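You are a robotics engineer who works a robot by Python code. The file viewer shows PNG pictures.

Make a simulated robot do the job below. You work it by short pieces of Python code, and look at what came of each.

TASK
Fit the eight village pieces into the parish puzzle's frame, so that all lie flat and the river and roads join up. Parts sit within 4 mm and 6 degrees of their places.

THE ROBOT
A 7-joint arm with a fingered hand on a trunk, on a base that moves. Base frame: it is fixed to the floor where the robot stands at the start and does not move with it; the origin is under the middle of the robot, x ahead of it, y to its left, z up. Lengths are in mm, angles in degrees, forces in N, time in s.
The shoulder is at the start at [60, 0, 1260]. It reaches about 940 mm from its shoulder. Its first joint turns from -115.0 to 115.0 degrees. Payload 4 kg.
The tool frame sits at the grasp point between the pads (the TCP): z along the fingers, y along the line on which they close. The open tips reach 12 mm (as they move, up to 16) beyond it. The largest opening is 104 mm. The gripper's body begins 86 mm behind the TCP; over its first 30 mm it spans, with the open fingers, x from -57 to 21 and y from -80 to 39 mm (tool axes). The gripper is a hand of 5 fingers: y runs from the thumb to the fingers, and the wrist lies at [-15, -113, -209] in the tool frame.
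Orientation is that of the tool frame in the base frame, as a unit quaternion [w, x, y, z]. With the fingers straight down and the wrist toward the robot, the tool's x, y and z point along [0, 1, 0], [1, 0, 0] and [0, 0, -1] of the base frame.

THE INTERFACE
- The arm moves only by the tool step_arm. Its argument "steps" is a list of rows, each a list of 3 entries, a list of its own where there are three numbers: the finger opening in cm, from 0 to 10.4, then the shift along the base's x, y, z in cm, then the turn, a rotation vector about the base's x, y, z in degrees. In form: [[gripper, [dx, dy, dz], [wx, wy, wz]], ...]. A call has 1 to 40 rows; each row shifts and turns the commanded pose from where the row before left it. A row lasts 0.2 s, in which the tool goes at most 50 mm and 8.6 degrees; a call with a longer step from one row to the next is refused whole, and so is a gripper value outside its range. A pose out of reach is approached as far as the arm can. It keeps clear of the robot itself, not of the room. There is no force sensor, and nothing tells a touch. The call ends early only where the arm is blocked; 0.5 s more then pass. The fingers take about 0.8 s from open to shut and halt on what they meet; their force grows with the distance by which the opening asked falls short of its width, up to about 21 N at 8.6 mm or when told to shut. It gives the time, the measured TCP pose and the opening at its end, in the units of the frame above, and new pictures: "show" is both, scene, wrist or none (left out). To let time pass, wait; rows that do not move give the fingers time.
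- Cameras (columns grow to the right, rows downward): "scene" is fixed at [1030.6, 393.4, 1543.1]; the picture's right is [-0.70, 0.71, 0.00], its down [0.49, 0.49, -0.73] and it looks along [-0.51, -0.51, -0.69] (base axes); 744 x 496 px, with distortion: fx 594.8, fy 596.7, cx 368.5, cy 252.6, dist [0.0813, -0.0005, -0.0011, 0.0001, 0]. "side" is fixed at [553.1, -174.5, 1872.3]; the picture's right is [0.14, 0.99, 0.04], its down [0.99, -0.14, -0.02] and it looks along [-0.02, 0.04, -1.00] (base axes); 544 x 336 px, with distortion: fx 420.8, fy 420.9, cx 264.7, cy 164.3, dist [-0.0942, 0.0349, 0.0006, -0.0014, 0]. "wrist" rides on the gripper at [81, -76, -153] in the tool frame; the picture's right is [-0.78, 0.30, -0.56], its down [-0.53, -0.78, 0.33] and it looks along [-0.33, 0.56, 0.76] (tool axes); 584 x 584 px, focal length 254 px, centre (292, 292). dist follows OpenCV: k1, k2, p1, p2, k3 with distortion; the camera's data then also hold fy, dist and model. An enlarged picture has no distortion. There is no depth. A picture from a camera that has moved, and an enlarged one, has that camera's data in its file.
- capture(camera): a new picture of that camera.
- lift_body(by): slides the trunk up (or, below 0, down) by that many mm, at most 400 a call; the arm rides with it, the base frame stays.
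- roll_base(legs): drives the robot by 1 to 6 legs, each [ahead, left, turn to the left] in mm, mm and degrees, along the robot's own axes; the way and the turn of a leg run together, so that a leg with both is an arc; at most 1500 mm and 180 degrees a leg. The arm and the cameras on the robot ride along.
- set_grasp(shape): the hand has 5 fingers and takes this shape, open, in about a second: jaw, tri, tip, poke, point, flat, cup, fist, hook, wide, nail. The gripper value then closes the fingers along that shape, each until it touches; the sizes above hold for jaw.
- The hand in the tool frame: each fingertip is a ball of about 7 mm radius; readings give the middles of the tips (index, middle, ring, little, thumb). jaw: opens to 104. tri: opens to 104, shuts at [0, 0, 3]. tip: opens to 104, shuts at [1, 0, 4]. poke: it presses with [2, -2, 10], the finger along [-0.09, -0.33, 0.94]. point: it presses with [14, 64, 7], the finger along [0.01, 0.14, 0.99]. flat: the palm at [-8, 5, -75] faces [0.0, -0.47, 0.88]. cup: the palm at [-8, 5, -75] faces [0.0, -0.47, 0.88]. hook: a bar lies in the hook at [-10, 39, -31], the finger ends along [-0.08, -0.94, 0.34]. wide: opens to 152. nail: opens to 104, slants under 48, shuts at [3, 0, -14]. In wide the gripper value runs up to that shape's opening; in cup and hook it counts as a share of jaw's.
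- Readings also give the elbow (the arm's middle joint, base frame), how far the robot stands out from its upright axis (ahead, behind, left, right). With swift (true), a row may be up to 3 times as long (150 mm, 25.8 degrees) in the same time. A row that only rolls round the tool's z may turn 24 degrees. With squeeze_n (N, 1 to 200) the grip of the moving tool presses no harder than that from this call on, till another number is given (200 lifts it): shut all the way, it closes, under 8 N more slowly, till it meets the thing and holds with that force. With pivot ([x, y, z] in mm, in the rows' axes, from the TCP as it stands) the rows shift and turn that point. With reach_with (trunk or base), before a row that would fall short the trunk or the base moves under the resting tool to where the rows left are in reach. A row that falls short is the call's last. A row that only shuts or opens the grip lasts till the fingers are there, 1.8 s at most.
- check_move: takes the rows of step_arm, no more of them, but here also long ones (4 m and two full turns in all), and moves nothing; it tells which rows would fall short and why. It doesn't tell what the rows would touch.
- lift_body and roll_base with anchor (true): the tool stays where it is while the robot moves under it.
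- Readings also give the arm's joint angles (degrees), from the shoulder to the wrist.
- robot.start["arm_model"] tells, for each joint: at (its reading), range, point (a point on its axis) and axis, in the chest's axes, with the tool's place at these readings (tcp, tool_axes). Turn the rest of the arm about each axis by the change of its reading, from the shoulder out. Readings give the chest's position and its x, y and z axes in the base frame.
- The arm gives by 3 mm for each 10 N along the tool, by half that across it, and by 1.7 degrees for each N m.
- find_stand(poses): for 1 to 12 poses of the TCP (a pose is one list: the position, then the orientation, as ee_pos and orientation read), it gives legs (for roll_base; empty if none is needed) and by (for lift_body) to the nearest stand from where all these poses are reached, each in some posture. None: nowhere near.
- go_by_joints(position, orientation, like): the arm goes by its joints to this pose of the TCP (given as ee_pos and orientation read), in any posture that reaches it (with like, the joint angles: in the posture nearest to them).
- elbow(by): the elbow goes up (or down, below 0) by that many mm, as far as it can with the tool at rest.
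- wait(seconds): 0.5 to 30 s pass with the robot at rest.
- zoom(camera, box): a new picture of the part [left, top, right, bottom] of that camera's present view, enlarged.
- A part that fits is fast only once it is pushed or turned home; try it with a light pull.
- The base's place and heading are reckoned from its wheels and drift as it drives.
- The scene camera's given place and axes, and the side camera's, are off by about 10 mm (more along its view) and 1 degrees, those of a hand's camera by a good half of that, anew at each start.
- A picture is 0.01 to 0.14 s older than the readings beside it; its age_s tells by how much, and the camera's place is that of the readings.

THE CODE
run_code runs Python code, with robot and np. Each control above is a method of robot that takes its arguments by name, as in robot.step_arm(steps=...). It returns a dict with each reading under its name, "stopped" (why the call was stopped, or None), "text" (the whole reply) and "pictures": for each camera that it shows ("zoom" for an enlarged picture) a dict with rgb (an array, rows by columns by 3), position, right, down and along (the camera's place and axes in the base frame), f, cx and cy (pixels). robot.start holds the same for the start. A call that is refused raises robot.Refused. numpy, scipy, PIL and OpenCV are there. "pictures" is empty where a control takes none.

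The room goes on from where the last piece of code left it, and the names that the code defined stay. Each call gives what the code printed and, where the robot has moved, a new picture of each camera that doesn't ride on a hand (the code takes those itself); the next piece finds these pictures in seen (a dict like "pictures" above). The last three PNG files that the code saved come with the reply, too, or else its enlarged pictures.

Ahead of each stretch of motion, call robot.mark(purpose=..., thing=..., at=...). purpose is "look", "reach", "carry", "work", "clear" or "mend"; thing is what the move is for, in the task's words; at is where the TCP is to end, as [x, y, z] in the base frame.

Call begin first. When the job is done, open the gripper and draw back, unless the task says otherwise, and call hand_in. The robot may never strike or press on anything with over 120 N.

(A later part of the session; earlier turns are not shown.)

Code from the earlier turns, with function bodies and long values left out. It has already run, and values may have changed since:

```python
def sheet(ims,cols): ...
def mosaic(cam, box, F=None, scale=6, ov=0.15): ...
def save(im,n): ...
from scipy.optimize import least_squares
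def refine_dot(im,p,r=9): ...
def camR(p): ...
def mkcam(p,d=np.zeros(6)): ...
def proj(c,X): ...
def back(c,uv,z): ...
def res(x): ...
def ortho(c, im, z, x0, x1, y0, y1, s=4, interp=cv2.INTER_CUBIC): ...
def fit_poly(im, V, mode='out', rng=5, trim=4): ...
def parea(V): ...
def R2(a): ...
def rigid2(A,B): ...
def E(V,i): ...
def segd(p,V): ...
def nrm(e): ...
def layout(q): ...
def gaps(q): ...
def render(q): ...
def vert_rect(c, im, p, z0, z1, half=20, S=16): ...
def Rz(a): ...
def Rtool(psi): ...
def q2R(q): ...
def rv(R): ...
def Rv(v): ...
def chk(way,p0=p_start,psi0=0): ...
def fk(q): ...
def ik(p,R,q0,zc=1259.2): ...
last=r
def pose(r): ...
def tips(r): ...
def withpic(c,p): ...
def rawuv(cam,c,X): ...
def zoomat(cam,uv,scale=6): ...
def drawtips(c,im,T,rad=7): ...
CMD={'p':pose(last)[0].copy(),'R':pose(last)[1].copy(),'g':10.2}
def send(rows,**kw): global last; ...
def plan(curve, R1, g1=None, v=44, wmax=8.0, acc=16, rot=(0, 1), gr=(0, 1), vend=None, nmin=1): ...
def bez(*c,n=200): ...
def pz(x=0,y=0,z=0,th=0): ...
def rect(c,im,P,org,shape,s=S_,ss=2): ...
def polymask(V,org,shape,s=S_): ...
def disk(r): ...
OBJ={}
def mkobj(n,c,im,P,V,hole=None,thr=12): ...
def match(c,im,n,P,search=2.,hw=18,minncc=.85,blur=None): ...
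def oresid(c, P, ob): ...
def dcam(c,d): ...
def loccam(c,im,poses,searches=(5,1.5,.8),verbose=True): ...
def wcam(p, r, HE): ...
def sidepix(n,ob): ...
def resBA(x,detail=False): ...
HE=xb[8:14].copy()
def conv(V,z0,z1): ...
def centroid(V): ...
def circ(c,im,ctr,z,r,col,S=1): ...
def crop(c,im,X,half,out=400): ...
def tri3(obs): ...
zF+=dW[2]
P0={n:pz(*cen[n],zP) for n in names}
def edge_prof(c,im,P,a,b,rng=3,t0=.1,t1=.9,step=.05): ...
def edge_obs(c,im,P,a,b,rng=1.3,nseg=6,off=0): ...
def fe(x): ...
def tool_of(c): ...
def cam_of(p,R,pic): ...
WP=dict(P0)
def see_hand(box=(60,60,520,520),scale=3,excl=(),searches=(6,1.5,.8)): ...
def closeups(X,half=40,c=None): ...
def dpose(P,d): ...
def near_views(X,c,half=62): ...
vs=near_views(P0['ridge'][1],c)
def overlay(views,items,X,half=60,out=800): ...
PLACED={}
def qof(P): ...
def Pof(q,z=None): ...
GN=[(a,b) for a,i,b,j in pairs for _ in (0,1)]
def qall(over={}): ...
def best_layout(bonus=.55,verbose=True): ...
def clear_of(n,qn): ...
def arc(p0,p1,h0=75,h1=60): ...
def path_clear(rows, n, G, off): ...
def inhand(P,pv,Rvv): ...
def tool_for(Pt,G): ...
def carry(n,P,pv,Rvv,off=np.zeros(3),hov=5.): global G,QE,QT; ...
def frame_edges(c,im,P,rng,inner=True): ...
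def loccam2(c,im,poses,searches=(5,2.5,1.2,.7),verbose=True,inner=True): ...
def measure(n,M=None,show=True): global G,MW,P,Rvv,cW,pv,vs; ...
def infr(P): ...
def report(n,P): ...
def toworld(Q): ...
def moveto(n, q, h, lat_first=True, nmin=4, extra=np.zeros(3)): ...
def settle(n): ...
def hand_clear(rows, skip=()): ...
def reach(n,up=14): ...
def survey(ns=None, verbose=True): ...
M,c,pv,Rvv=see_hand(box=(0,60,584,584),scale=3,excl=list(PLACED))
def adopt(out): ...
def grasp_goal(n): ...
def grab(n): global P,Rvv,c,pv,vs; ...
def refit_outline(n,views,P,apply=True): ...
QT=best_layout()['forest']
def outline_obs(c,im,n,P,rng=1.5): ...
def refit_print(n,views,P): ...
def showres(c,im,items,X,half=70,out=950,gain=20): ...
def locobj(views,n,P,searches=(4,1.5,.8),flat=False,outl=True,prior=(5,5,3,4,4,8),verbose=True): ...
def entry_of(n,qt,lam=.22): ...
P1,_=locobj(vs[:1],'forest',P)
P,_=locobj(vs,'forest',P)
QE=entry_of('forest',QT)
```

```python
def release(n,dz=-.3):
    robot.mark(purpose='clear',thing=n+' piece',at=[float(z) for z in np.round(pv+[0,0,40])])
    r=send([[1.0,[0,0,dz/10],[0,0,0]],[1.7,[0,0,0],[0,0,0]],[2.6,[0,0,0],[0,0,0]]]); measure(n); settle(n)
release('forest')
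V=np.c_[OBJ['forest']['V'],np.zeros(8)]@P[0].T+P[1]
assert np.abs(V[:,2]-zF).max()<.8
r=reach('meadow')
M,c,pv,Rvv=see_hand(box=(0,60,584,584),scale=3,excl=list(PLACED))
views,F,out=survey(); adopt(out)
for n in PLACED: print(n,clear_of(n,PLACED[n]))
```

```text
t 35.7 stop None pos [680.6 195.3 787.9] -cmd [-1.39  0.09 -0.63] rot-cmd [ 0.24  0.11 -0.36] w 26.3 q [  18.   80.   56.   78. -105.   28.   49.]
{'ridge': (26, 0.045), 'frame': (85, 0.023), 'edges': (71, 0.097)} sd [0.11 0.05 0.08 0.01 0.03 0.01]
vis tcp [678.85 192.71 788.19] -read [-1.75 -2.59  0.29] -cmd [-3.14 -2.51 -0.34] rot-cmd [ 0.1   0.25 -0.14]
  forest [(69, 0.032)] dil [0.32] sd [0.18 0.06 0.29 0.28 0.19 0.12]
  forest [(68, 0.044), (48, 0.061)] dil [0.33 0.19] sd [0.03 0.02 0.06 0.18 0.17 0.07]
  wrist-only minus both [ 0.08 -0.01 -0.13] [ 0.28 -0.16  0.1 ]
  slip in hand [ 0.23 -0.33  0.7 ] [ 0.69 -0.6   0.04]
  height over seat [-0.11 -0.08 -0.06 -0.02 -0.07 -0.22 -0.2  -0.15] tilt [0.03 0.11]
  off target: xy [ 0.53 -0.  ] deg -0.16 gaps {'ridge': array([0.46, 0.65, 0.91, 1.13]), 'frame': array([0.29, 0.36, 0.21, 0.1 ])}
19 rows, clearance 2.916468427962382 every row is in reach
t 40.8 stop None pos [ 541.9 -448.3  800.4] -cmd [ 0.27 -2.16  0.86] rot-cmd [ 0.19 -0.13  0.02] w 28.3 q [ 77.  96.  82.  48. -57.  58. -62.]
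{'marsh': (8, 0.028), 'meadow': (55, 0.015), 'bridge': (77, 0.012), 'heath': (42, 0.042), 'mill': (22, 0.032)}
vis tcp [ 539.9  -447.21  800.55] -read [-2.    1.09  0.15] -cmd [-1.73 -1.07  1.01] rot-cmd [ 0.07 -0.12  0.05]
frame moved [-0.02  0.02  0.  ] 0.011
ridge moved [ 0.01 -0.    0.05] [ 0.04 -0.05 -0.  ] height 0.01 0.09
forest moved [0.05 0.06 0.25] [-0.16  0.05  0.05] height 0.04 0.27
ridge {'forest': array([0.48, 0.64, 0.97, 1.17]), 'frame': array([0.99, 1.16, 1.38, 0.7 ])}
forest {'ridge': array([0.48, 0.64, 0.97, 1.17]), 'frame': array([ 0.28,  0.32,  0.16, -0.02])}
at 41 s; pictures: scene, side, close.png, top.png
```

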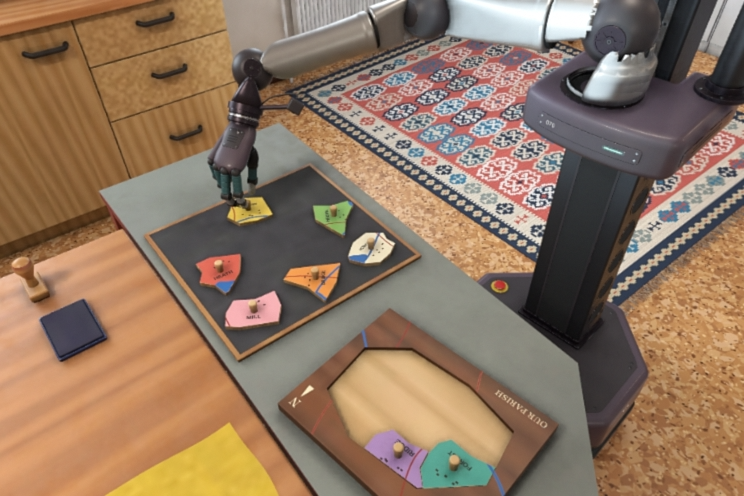

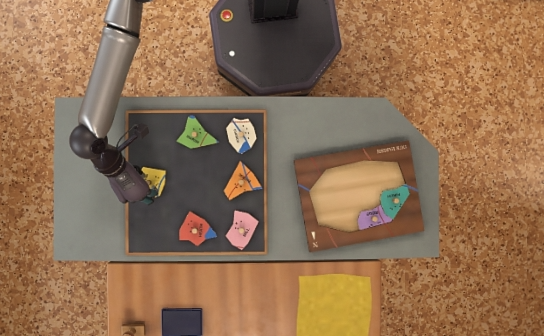

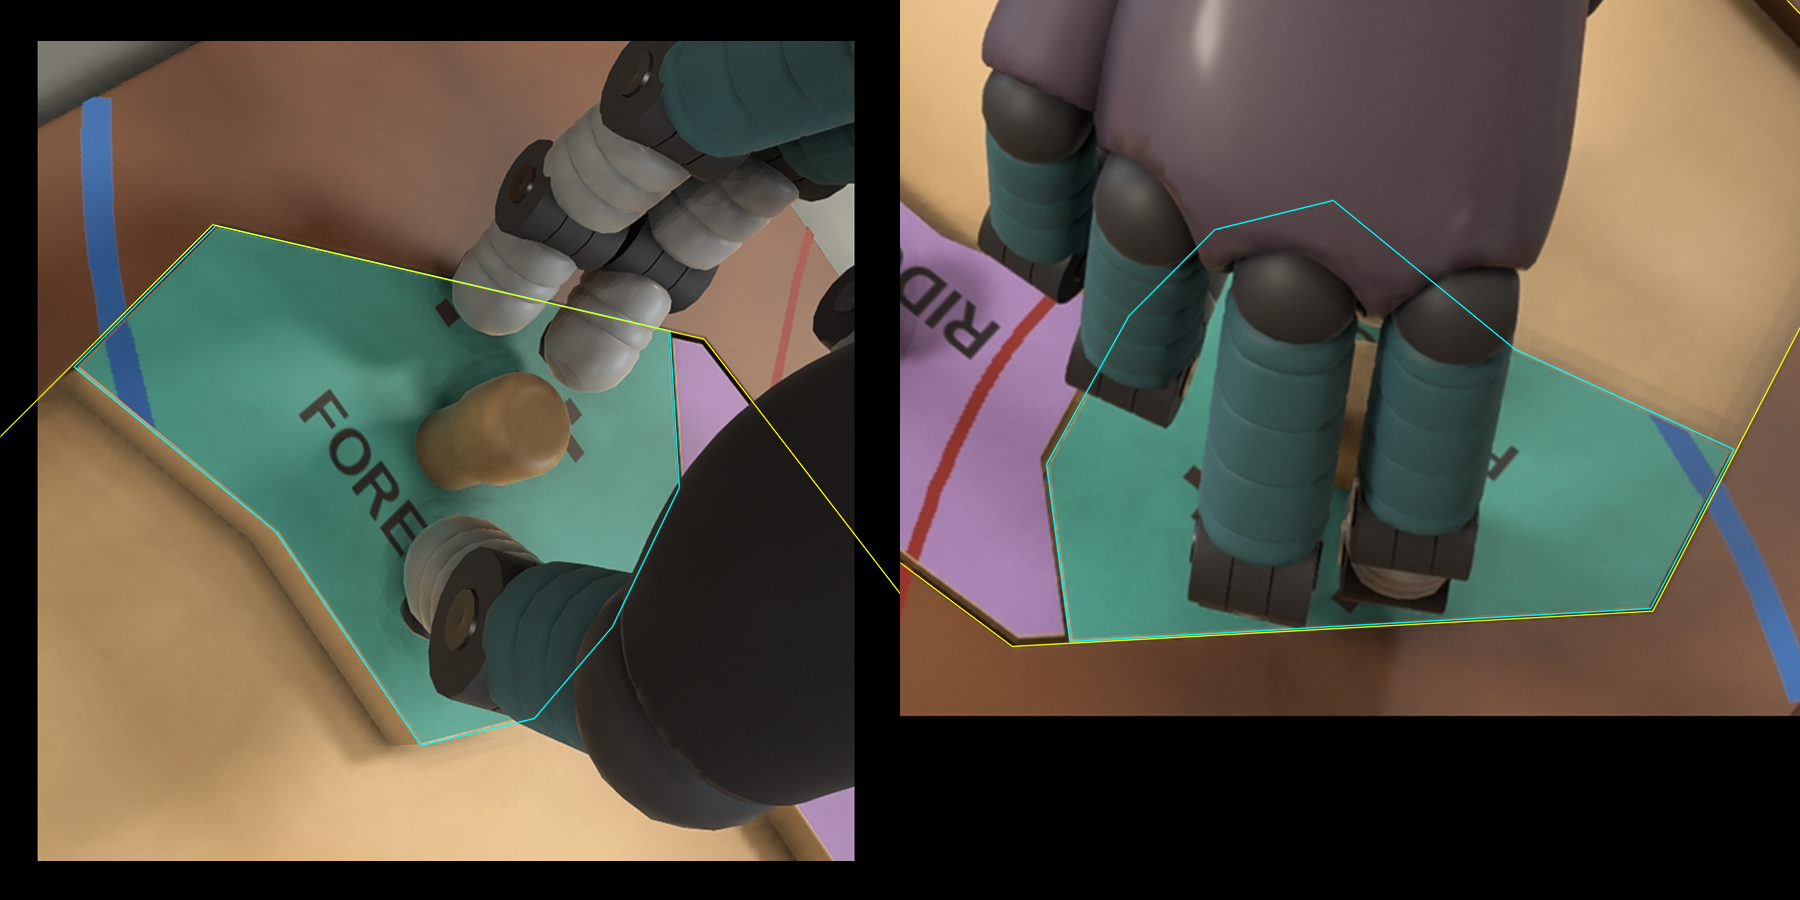

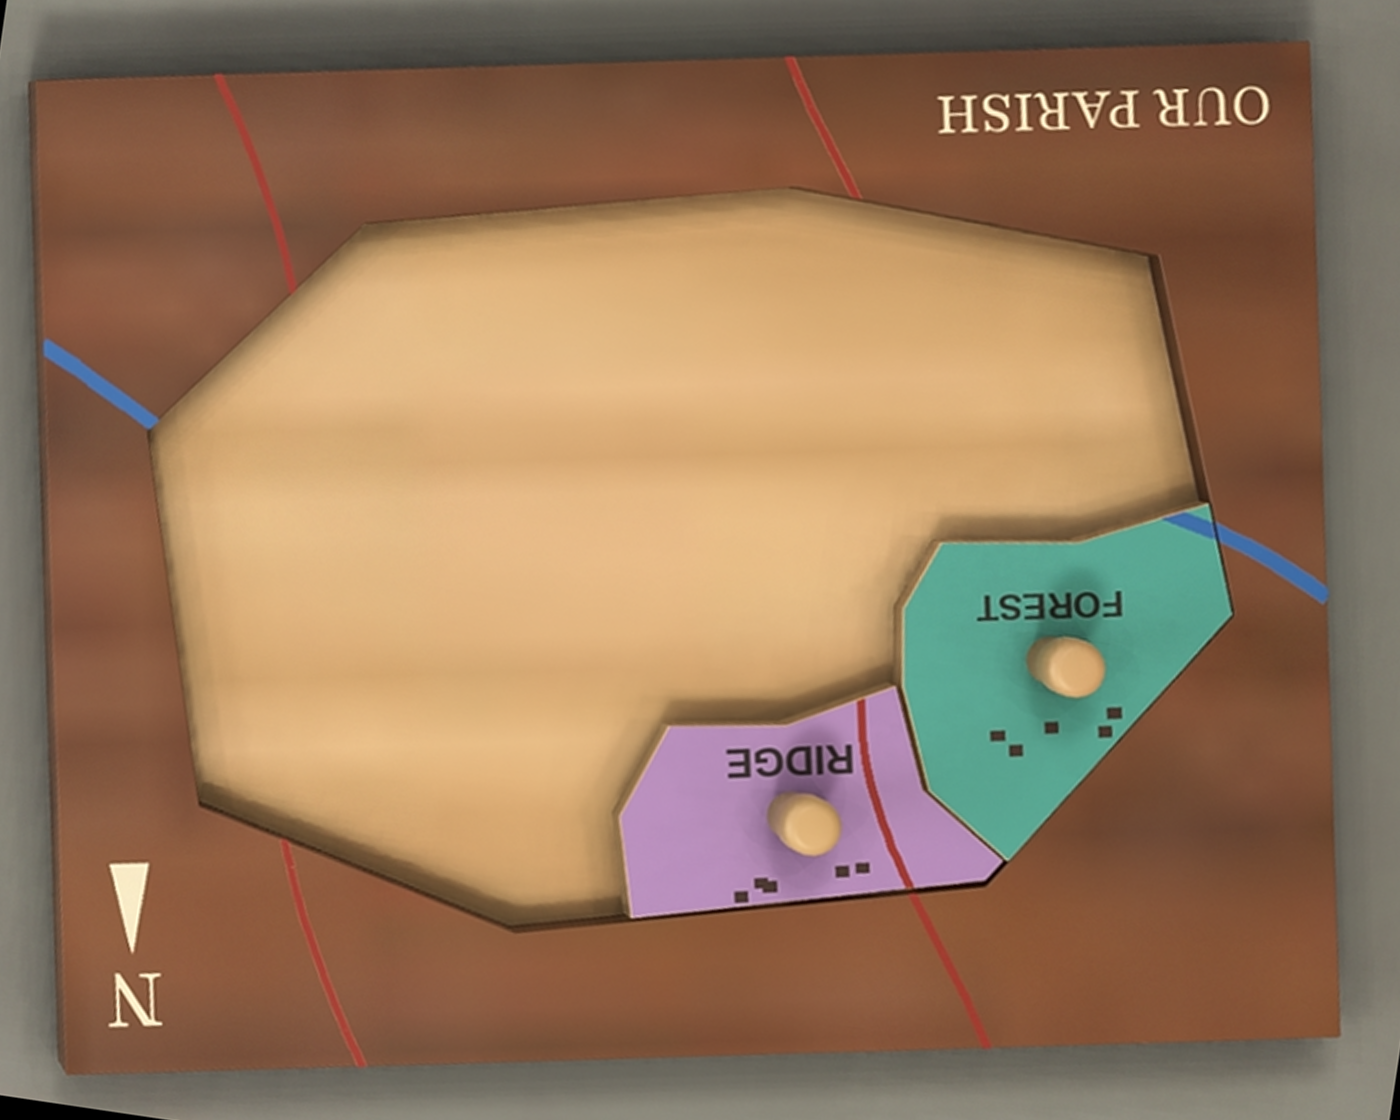

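```python
SQ=5.5
def grab(n):
    global pv,Rvv,P,vs,c
    d=grasp_goal(n)-pv; print('shift',d); c0=CMD['p']
    rows=plan(bez(c0,c0+[d[0],d[1],d[2]*.4],c0+d),CMD['R'],2.0,v=12,acc=6,nmin=3,gr=(.5,1))
    r=send(rows+[[1.6,[0,0,0],[0,0,0]],[0,[0,0,0],[0,0,0]]],squeeze_n=SQ); print(r['fingertips'])
    MW=mosaic('wrist',[0,60,584,584],scale=3); c,ob=loccam2(wcam(MW,None,HE),MW['rgb'],{k:v for k,v in WP.items() if k!=n})
    pv,Rvv=tool_of(c); print('vis tcp - goal',pv-grasp_goal(n),'-cmd',pv-CMD['p'])
    vs=near_views(P0[n][1],c); P,_=locobj(vs,n,P0[n]); print('piece moved',P[1]-P0[n][1],rv(P[0]),'in hand',inhand(P,pv,Rvv)[1])
    save(overlay(vs,[(OBJ[n]['V'],P,(0,255,255))],P[1],60,700),'close.png')
grab('meadow')
```

```text
shift [ -0.07   0.07 -14.41]
t 43.9 stop None pos [ 541.5 -445.4  784.9] -cmd [-0.06  0.67 -0.22] rot-cmd [ 0.19 -0.13  0.02] w 7.7 q [ 77.  98.  82.  48. -56.  58. -64.]
[[8.3, 9.6, 3.8], [-7.7, 10.7, 4.4], [-25.7, -7.4, -60.6], [-35.7, -8.3, -66.1], [-0.1, -11.4, 3.0]]
{'marsh': (1, 0.047), 'bridge': (41, 0.016), 'heath': (42, 0.019), 'mill': (21, 0.039)} sd [0.26 0.39 0.2  0.05 0.04 0.06]
vis tcp - goal [-0.36  0.67 -0.96] -cmd [-2.09 -0.4   0.06]
  meadow [(86, 0.02), (106, 0.032)] dil [ 0.13 -0.01] sd [0.01 0.02 0.02 0.05 0.05 0.04]
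piece moved [0.8  0.49 0.21] [-0.29  0.12  0.1 ] in hand [-1.8   1.37 18.04]
at 44 s; pictures: scene, side, close.png
```

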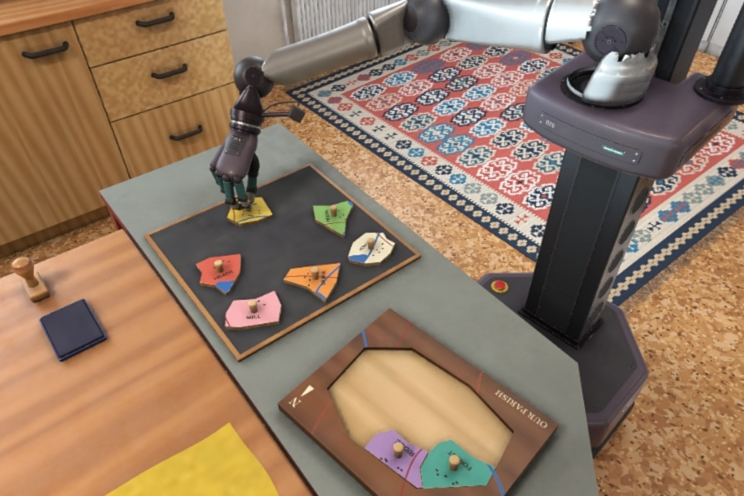

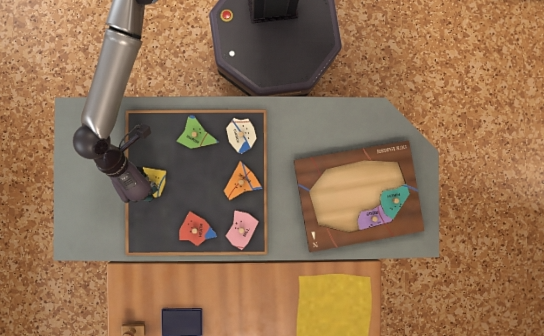

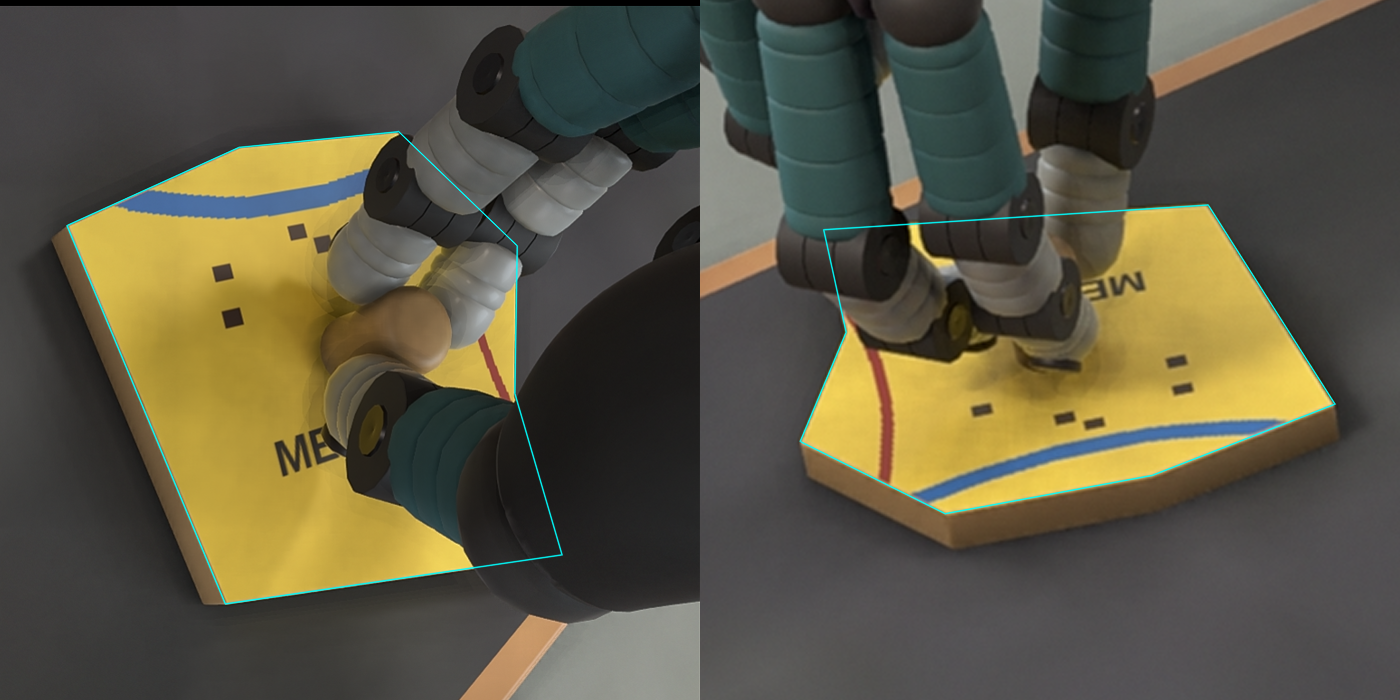

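```python
OFFF=np.array([-2.2,-2.0,.4])
r=carry('meadow',P,pv,Rvv,off=OFFF,hov=4.)
measure('meadow')
```

```text
layout min gap 0.72 frame 0.19
target -60.580766669529226 [611.13 187.57] {'forest': array([1.29, 1.61, 1.58, 1.73]), 'frame': array([0.31, 0.34, 0.63, 0.59])} 
entry -60.48640944705307 [611.3  184.04] {'forest': array([2.2 , 2.47, 1.44, 1.53]), 'frame': array([3.85, 3.78, 1.52, 1.37])}
19 rows, clearance 23.821908584214103 every row is in reach
t 49.3 stop None pos [613.8 186.7 802.2] -cmd [ 0.38 -1.61  1.59] rot-cmd [-0.13 -0.06 -0.08] w 4.7 q [   7.   78.   59.   83. -109.   77.  121.]
{'ridge': (110, 0.06), 'forest': (105, 0.152), 'heath': (12, 0.062), 'mill': (20, 0.058), 'frame': (135, 0.021), 'edges': (102, 0.108)} sd [0.05 0.02 0.03 0.   0.01 0.01]
vis tcp [613.23 184.78 802.03] -read [-0.57 -1.92 -0.17] -cmd [-0.19 -3.53  1.41] rot-cmd [-0.22 -0.07  0.06]
  meadow [(78, 0.02)] dil [0.11] sd [0.04 0.13 0.21 0.13 0.2  0.07]
  meadow [(78, 0.022), (96, 0.028)] dil [0.1  0.07] sd [0.01 0.02 0.04 0.08 0.09 0.04]
  wrist-only minus both [ 0.01  0.03 -0.  ] [ 0.11  0.18 -0.04]
  slip in hand [-0.39 -0.78 -0.59] [-0.33  0.57 -0.31]
  height over seat [12.44 11.67 11.9  12.26 12.75 12.93 13.25] tilt [-0.59  0.61]
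  off target: xy [ 1.77 -5.93] deg -0.21 gaps {'forest': array([ 1.25,  1.7 , -0.17,  0.11]), 'frame': array([6.44, 6.71, 3.26, 3.47])}
at 49 s; pictures: scene, side, close.png
```

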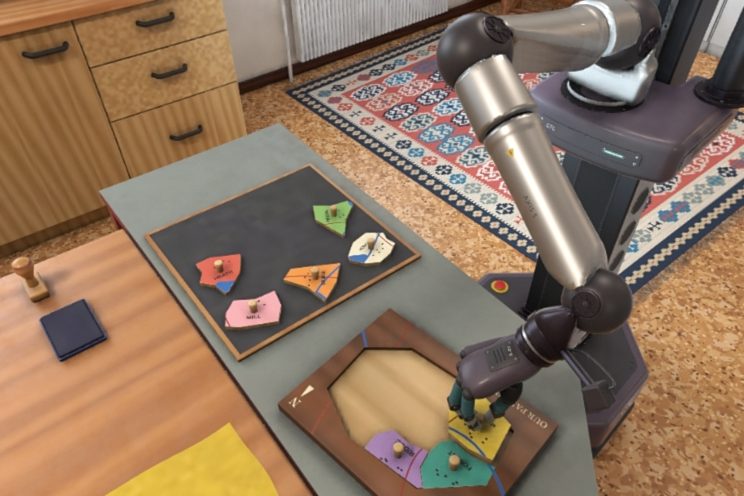

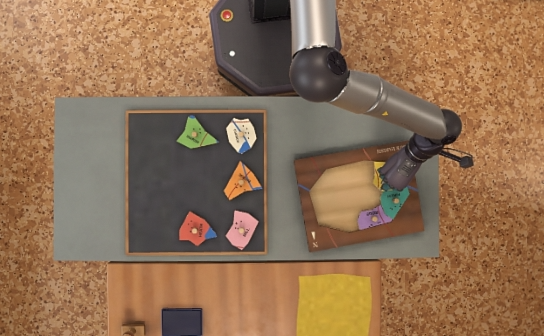

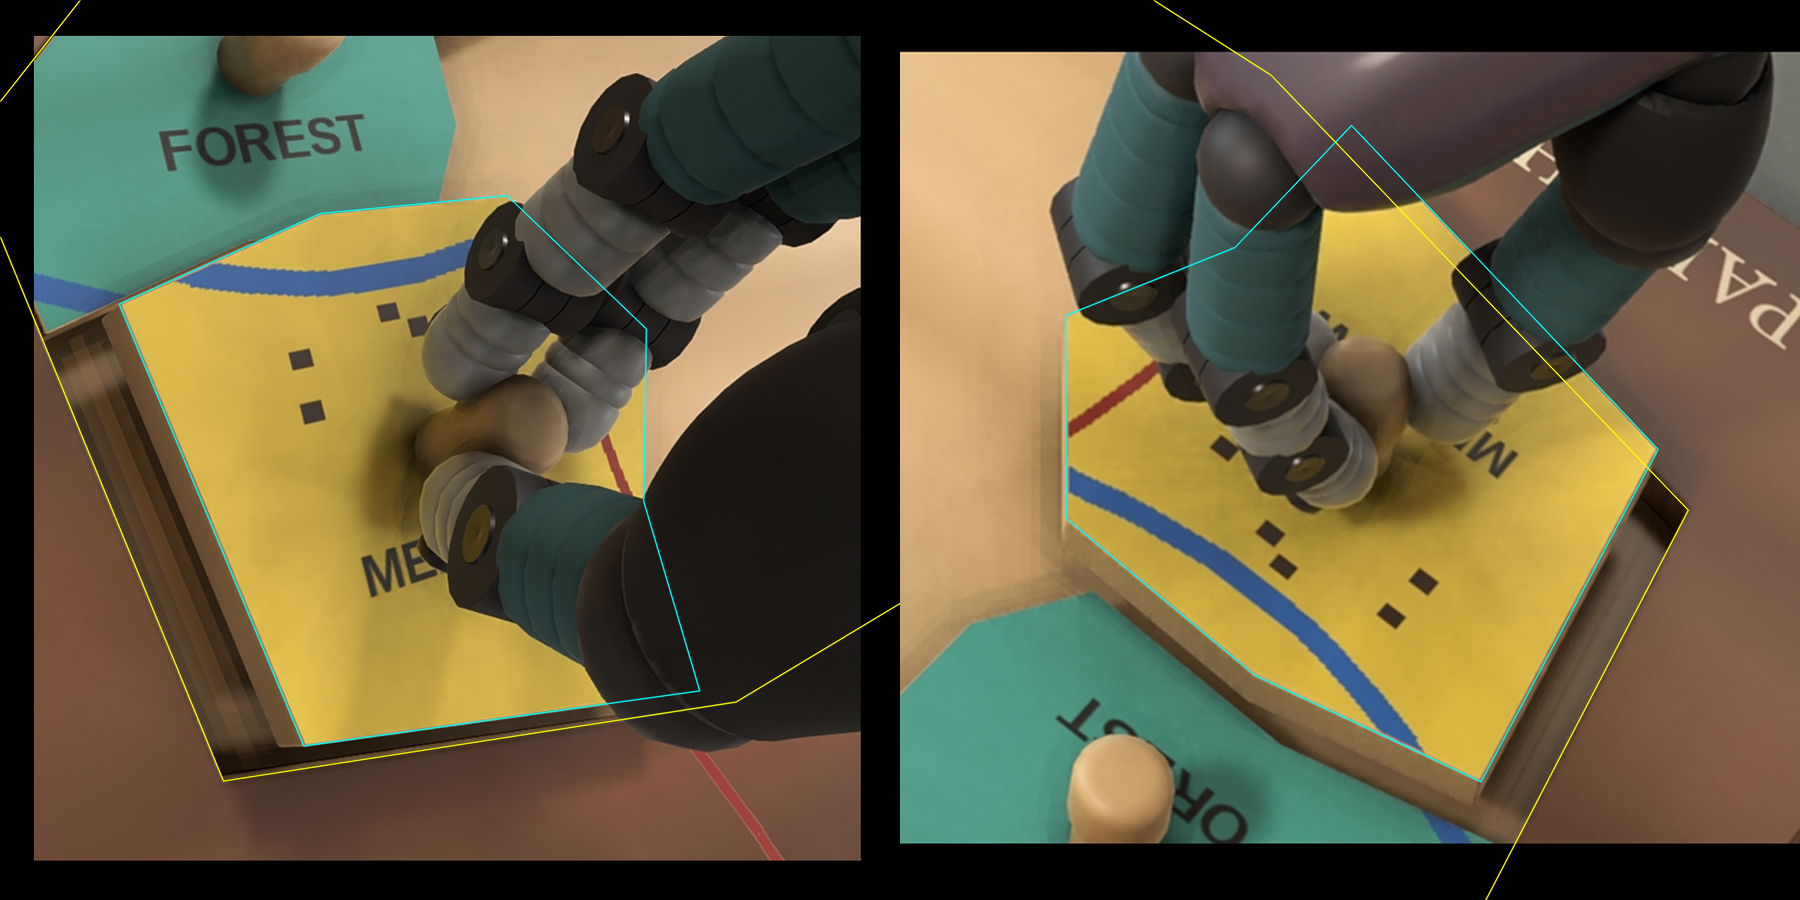

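```python
print(last['fingertips'])
r=moveto('meadow',QE*.9+QT*.1,4.); print(r['fingertips'])
measure('meadow')
```

```text
[[8.3, 9.3, 4.1], [-9.0, 9.6, 3.7], [-24.8, -4.6, -64.1], [-37.0, -5.1, -70.1], [0.0, -10.9, 2.4]]
shift [-1.84  2.55 -8.4 ] turn [ 0.59 -0.61  0.3 ]
t 50.3 stop None pos [610.  189.5 793. ] -cmd [-1.58 -1.36  0.78] rot-cmd [-0.27 -0.12 -0.28] w 4.7 q [   6.   79.   58.   84. -110.   76.  123.]
[[8.3, 9.3, 4.1], [-9.0, 9.6, 3.7], [-24.8, -4.6, -64.1], [-37.0, -5.1, -70.1], [0.0, -10.9, 2.4]]
{'ridge': (108, 0.065), 'forest': (113, 0.161), 'heath': (14, 0.073), 'mill': (15, 0.05), 'frame': (135, 0.023), 'edges': (93, 0.084)} sd [0.05 0.02 0.03 0.   0.01 0.01]
vis tcp [610.69 187.65 793.79] -read [ 0.69 -1.85  0.79] -cmd [-0.89 -3.21  1.57] rot-cmd [-0.33  0.04 -0.21]
  meadow [(84, 0.019)] dil [0.15] sd [0.04 0.12 0.2  0.13 0.19 0.07]
  meadow [(84, 0.024), (97, 0.031)] dil [0.12 0.06] sd [0.01 0.03 0.05 0.08 0.09 0.04]
  wrist-only minus both [ 0.03  0.03 -0.06] [ 0.16  0.27 -0.03]
  slip in hand [-0.01 -0.07 -0.05] [-0.04 -0.11  0.12]
  height over seat [4.03 4.   4.09 4.18 4.24 4.21 4.2 ] tilt [-0.15 -0.  ]
  off target: xy [-0.61 -2.97] deg -0.07 gaps {'forest': array([2.68, 3.04, 2.17, 2.36]), 'frame': array([3.08, 3.19, 0.54, 0.59])}
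at 50 s; pictures: scene, side, close.png
```

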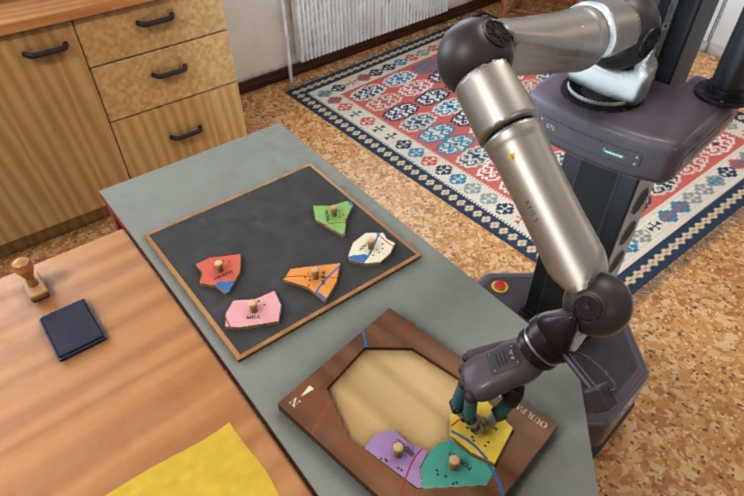

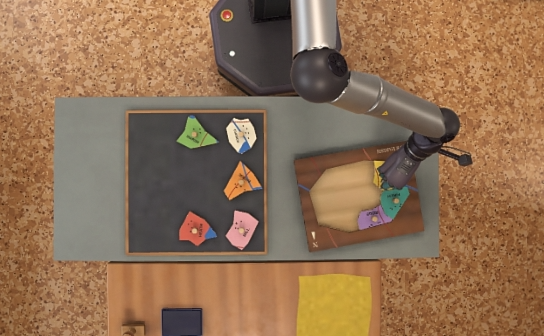

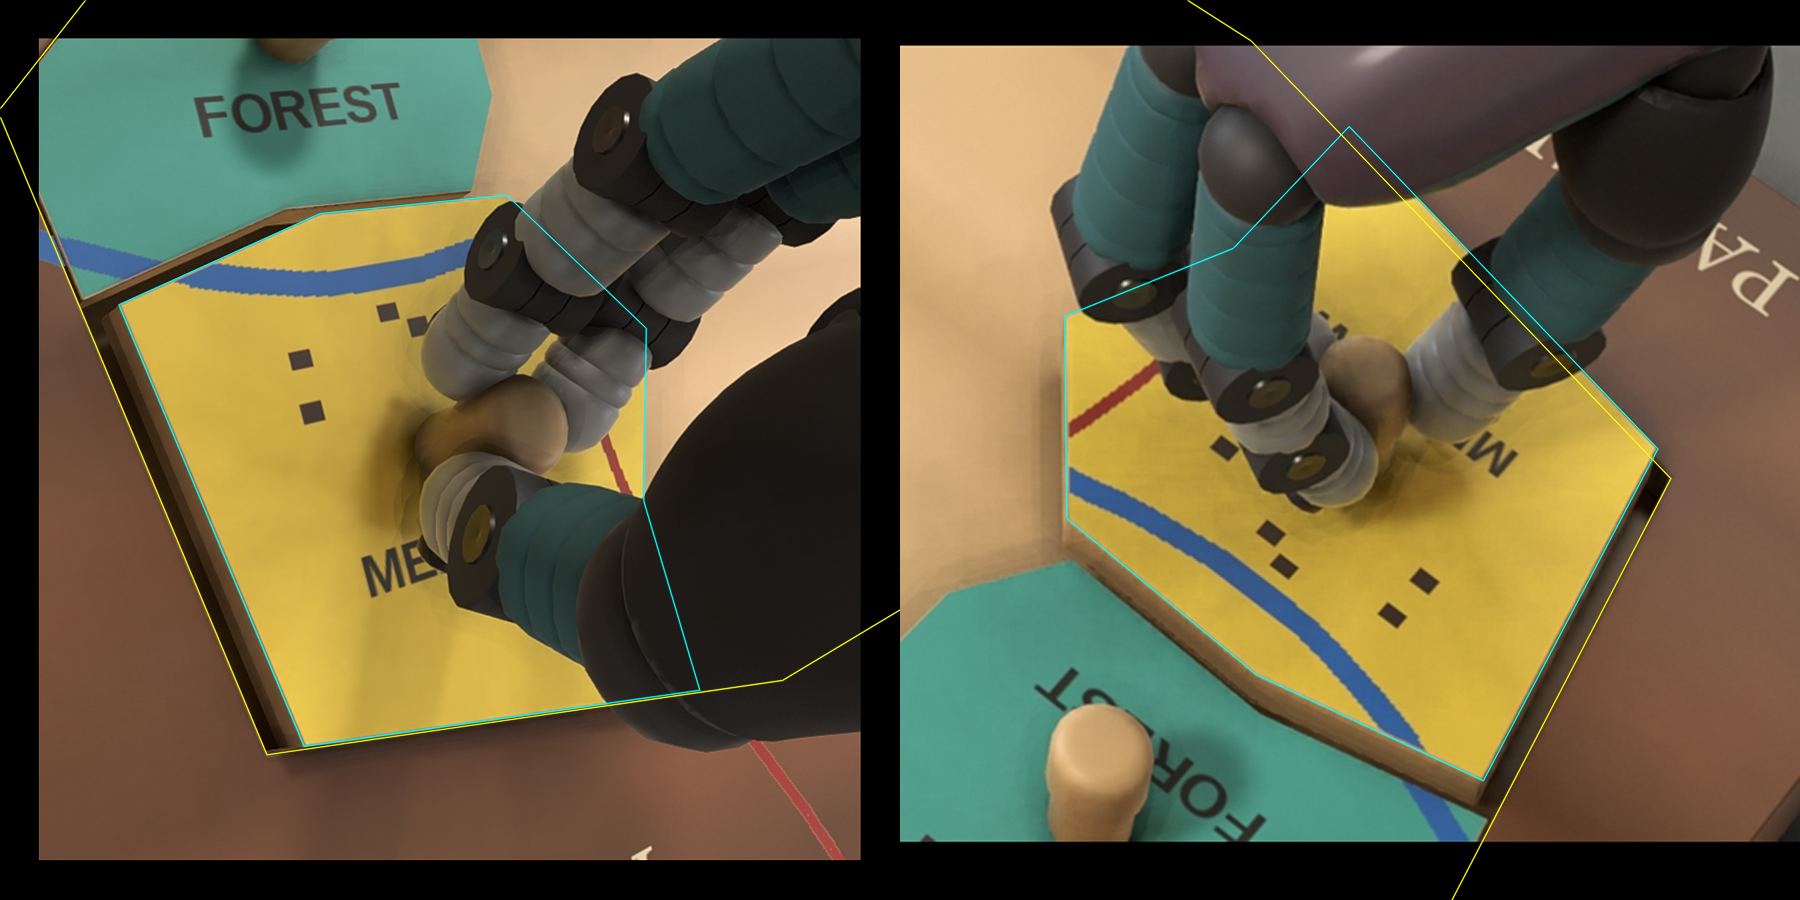

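```python
r=moveto('meadow',QT,0.3,nmin=4,extra=np.array([.3,.25,0]))
measure('meadow')
```

```text
shift [ 0.9   3.17 -3.81] turn [0.15 0.   0.07]
t 51.4 stop None pos [610.8 191.7 788.2] -cmd [-1.69 -2.32 -0.21] rot-cmd [-0.57 -0.07 -0.45] w 4.7 q [   6.   80.   58.   83. -110.   76.  123.]
{'ridge': (108, 0.058), 'forest': (114, 0.165), 'heath': (13, 0.066), 'mill': (15, 0.05), 'frame': (133, 0.021), 'edges': (91, 0.11)} sd [0.05 0.02 0.03 0.   0.01 0.01]
vis tcp [612.   191.1  789.63] -read [ 1.2  -0.6   1.43] -cmd [-0.49 -2.93  1.23] rot-cmd [-0.47 -0.   -0.3 ]
  meadow [(84, 0.02)] dil [0.15] sd [0.04 0.12 0.2  0.13 0.19 0.07]
  meadow [(84, 0.025), (97, 0.03)] dil [0.12 0.07] sd [0.01 0.03 0.05 0.09 0.09 0.04]
  wrist-only minus both [ 0.04 -0.01 -0.14] [ 0.16  0.18 -0.01]
  slip in hand [-0.01 -0.    0.13] [0.11 0.04 0.1 ]
  height over seat [0.07 0.06 0.08 0.1  0.11 0.11 0.11] tilt [-0.03  0.  ]
  off target: xy [0.7  0.48] deg 0.01 gaps {'forest': array([0.49, 0.8 , 0.89, 1.03]), 'frame': array([-0.  ,  0.01,  1.24,  1.18])}
at 51 s; pictures: scene, side, close.png
```

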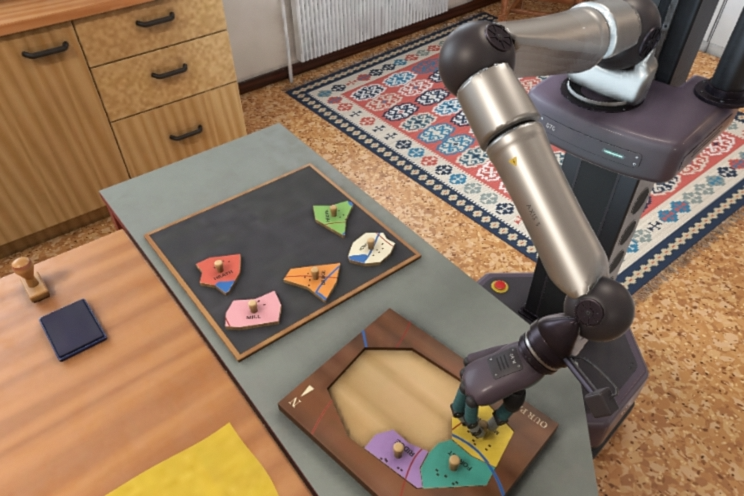

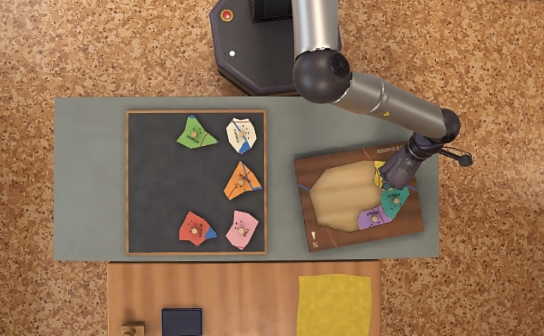

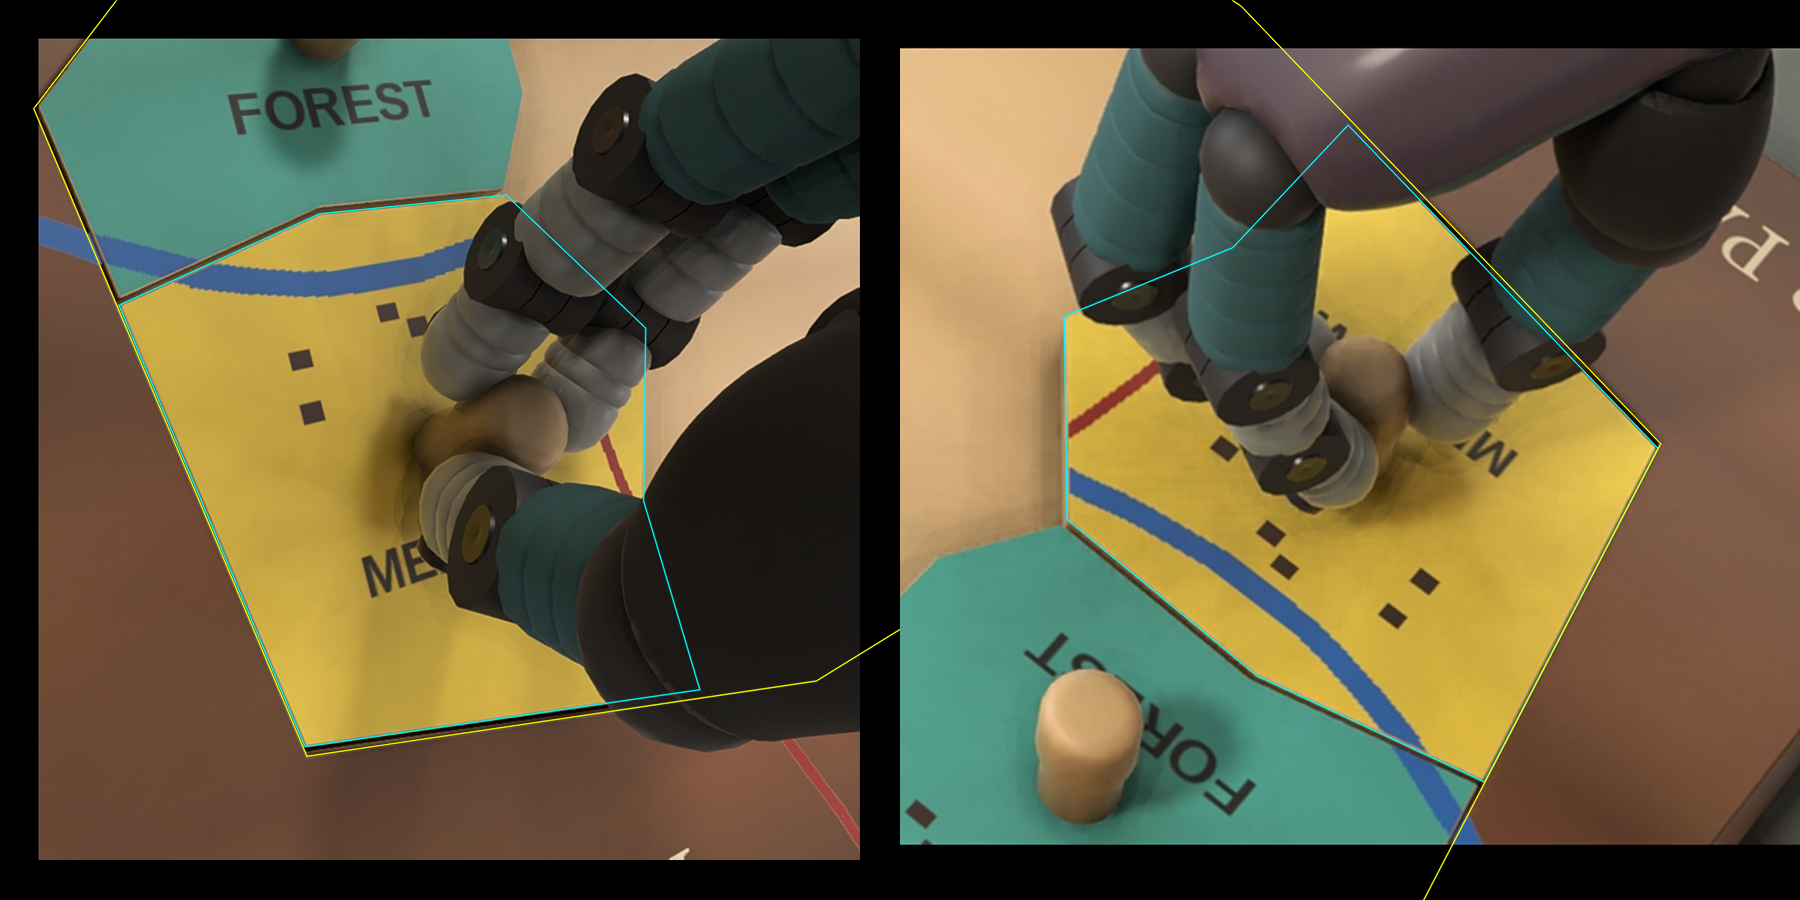

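```python
def next_piece(n,m):
    global M,c,pv,Rvv,views,F,out
    release(n,0)
    V=np.c_[OBJ[n]['V'],np.zeros(len(OBJ[n]['V']))]@P[0].T+P[1]
    assert np.abs(V[:,2]-zF).max()<.8
    r=reach(m)
    MW=mosaic('wrist',[0,60,584,584],scale=3); c,ob=loccam2(wcam(MW,None,HE),MW['rgb'],WP); pv,Rvv=tool_of(c); print('vis tcp - goal',pv-grasp_goal(m),'-cmd',pv-CMD['p'])
    views,F,out=survey(); adopt(out)
    for k in PLACED: print(k,clear_of(k,PLACED[k]))
    L=best_layout(); g,h=gaps(qall(L)); D={}
    for ab,v in zip(GN,g):
        if not(ab[0] in PLACED and ab[1] in PLACED): D.setdefault(ab,[]).append(round(float(v),2))
    print(D)
next_piece('meadow','mill')
```

```text
t 53.1 stop None pos [612.  192.8 787.3] -cmd [-0.49 -1.22 -1.11] rot-cmd [-0.47 -0.02 -0.34] w 23.6 q [   6.   80.   58.   83. -110.   76.  123.]
{'ridge': (108, 0.06), 'forest': (111, 0.165), 'heath': (10, 0.07), 'mill': (14, 0.051), 'frame': (130, 0.02), 'edges': (86, 0.097)} sd [0.05 0.02 0.03 0.   0.01 0.01]
vis tcp [612.13 191.23 788.7 ] -read [ 0.13 -1.57  1.4 ] -cmd [-0.36 -2.79  0.29] rot-cmd [-0.46  0.   -0.27]
  meadow [(89, 0.022)] dil [0.15] sd [0.04 0.12 0.19 0.11 0.18 0.07]
  meadow [(88, 0.04), (97, 0.041)] dil [0.14 0.08] sd [0.01 0.03 0.03 0.07 0.08 0.03]
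  wrist-only minus both [ 0.04  0.01 -0.04] [0.03 0.16 0.02]
  slip in hand [-0.15 -0.14  0.89] [ 0.15 -0.01 -0.06]
  height over seat [ 0.11  0.14  0.07 -0.   -0.05 -0.02 -0.02] tilt [0.12 0.  ]
  off target: xy [0.68 0.48] deg -0.03 gaps {'forest': array([0.48, 0.81, 0.9 , 1.06]), 'frame': array([-0.04,  0.02,  1.19,  1.18])}
14 rows, clearance 3.404400046912528 every row is in reach
t 57.0 stop None pos [ 700.  -222.5  800.8] -cmd [-0.43 -0.41  1.26] rot-cmd [ 0.14 -0.09 -0.18] w 24.7 q [  38.   81.   54.   62. -104.   64.  100.]
{'marsh': (29, 0.022), 'church': (2, 0.014), 'bridge': (81, 0.017), 'heath': (15, 0.015), 'mill': (26, 0.023)} sd [0.13 0.18 0.14 0.04 0.03 0.03]
vis tcp - goal [ 1.14 -0.52 14.64] -cmd [-0.66 -1.52  1.24]
frame moved [-0.02  0.02  0.  ] 0.012
ridge moved [0.   0.   0.05] [ 0.05 -0.05 -0.  ] height 0.0 0.1
forest moved [-0.   -0.    0.16] [-0.16  0.07  0.  ] height 0.05 0.28
meadow moved [-0.04 -0.01  0.11] [-0.03  0.17  0.04] height -0.11 0.16
ridge {'forest': array([0.49, 0.65, 0.97, 1.16]), 'frame': array([0.98, 1.15, 1.37, 0.7 ])}
forest {'meadow': array([0.55, 0.85, 0.94, 1.09]), 'ridge': array([0.49, 0.65, 0.97, 1.16]), 'frame': array([ 0.28,  0.32,  0.17, -0.02])}
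meadow {'forest': array([0.55, 0.85, 0.94, 1.09]), 'frame': array([-0.01,  0.01,  1.19,  1.13])}
layout min gap 0.69 frame 0.19
{('marsh', 'bridge'): [1.29, 1.22, 1.07, 1.02], ('bridge', 'heath'): [1.02, 1.24, 1.03, 1.2], ('marsh', 'mill'): [1.36, 1.24, 1.28, 1.26], ('mill', 'church'): [0.87, 1.13, 1.02, 1.32], ('mill', 'meadow'): [1.42, 1.28, 1.72, 1.74], ('church', 'meadow'): [1.18, 0.84], ('forest', 'church'): [1.13, 1.22, 1.34, 1.8], ('ridge', 'church'): [1.19, 0.98, 0.9, 0.69], ('ridge', 'heath'): [1.49, 1.33, 1.33, 1.05], ('heath', 'church'): [1.07, 1.27, 1.41, 1.52], ('church', 'marsh'): [0.99, 0.78], ('heath', 'marsh'): [1.38, 1.43]}
at 57 s; pictures: scene, side, close.png, top.png
```

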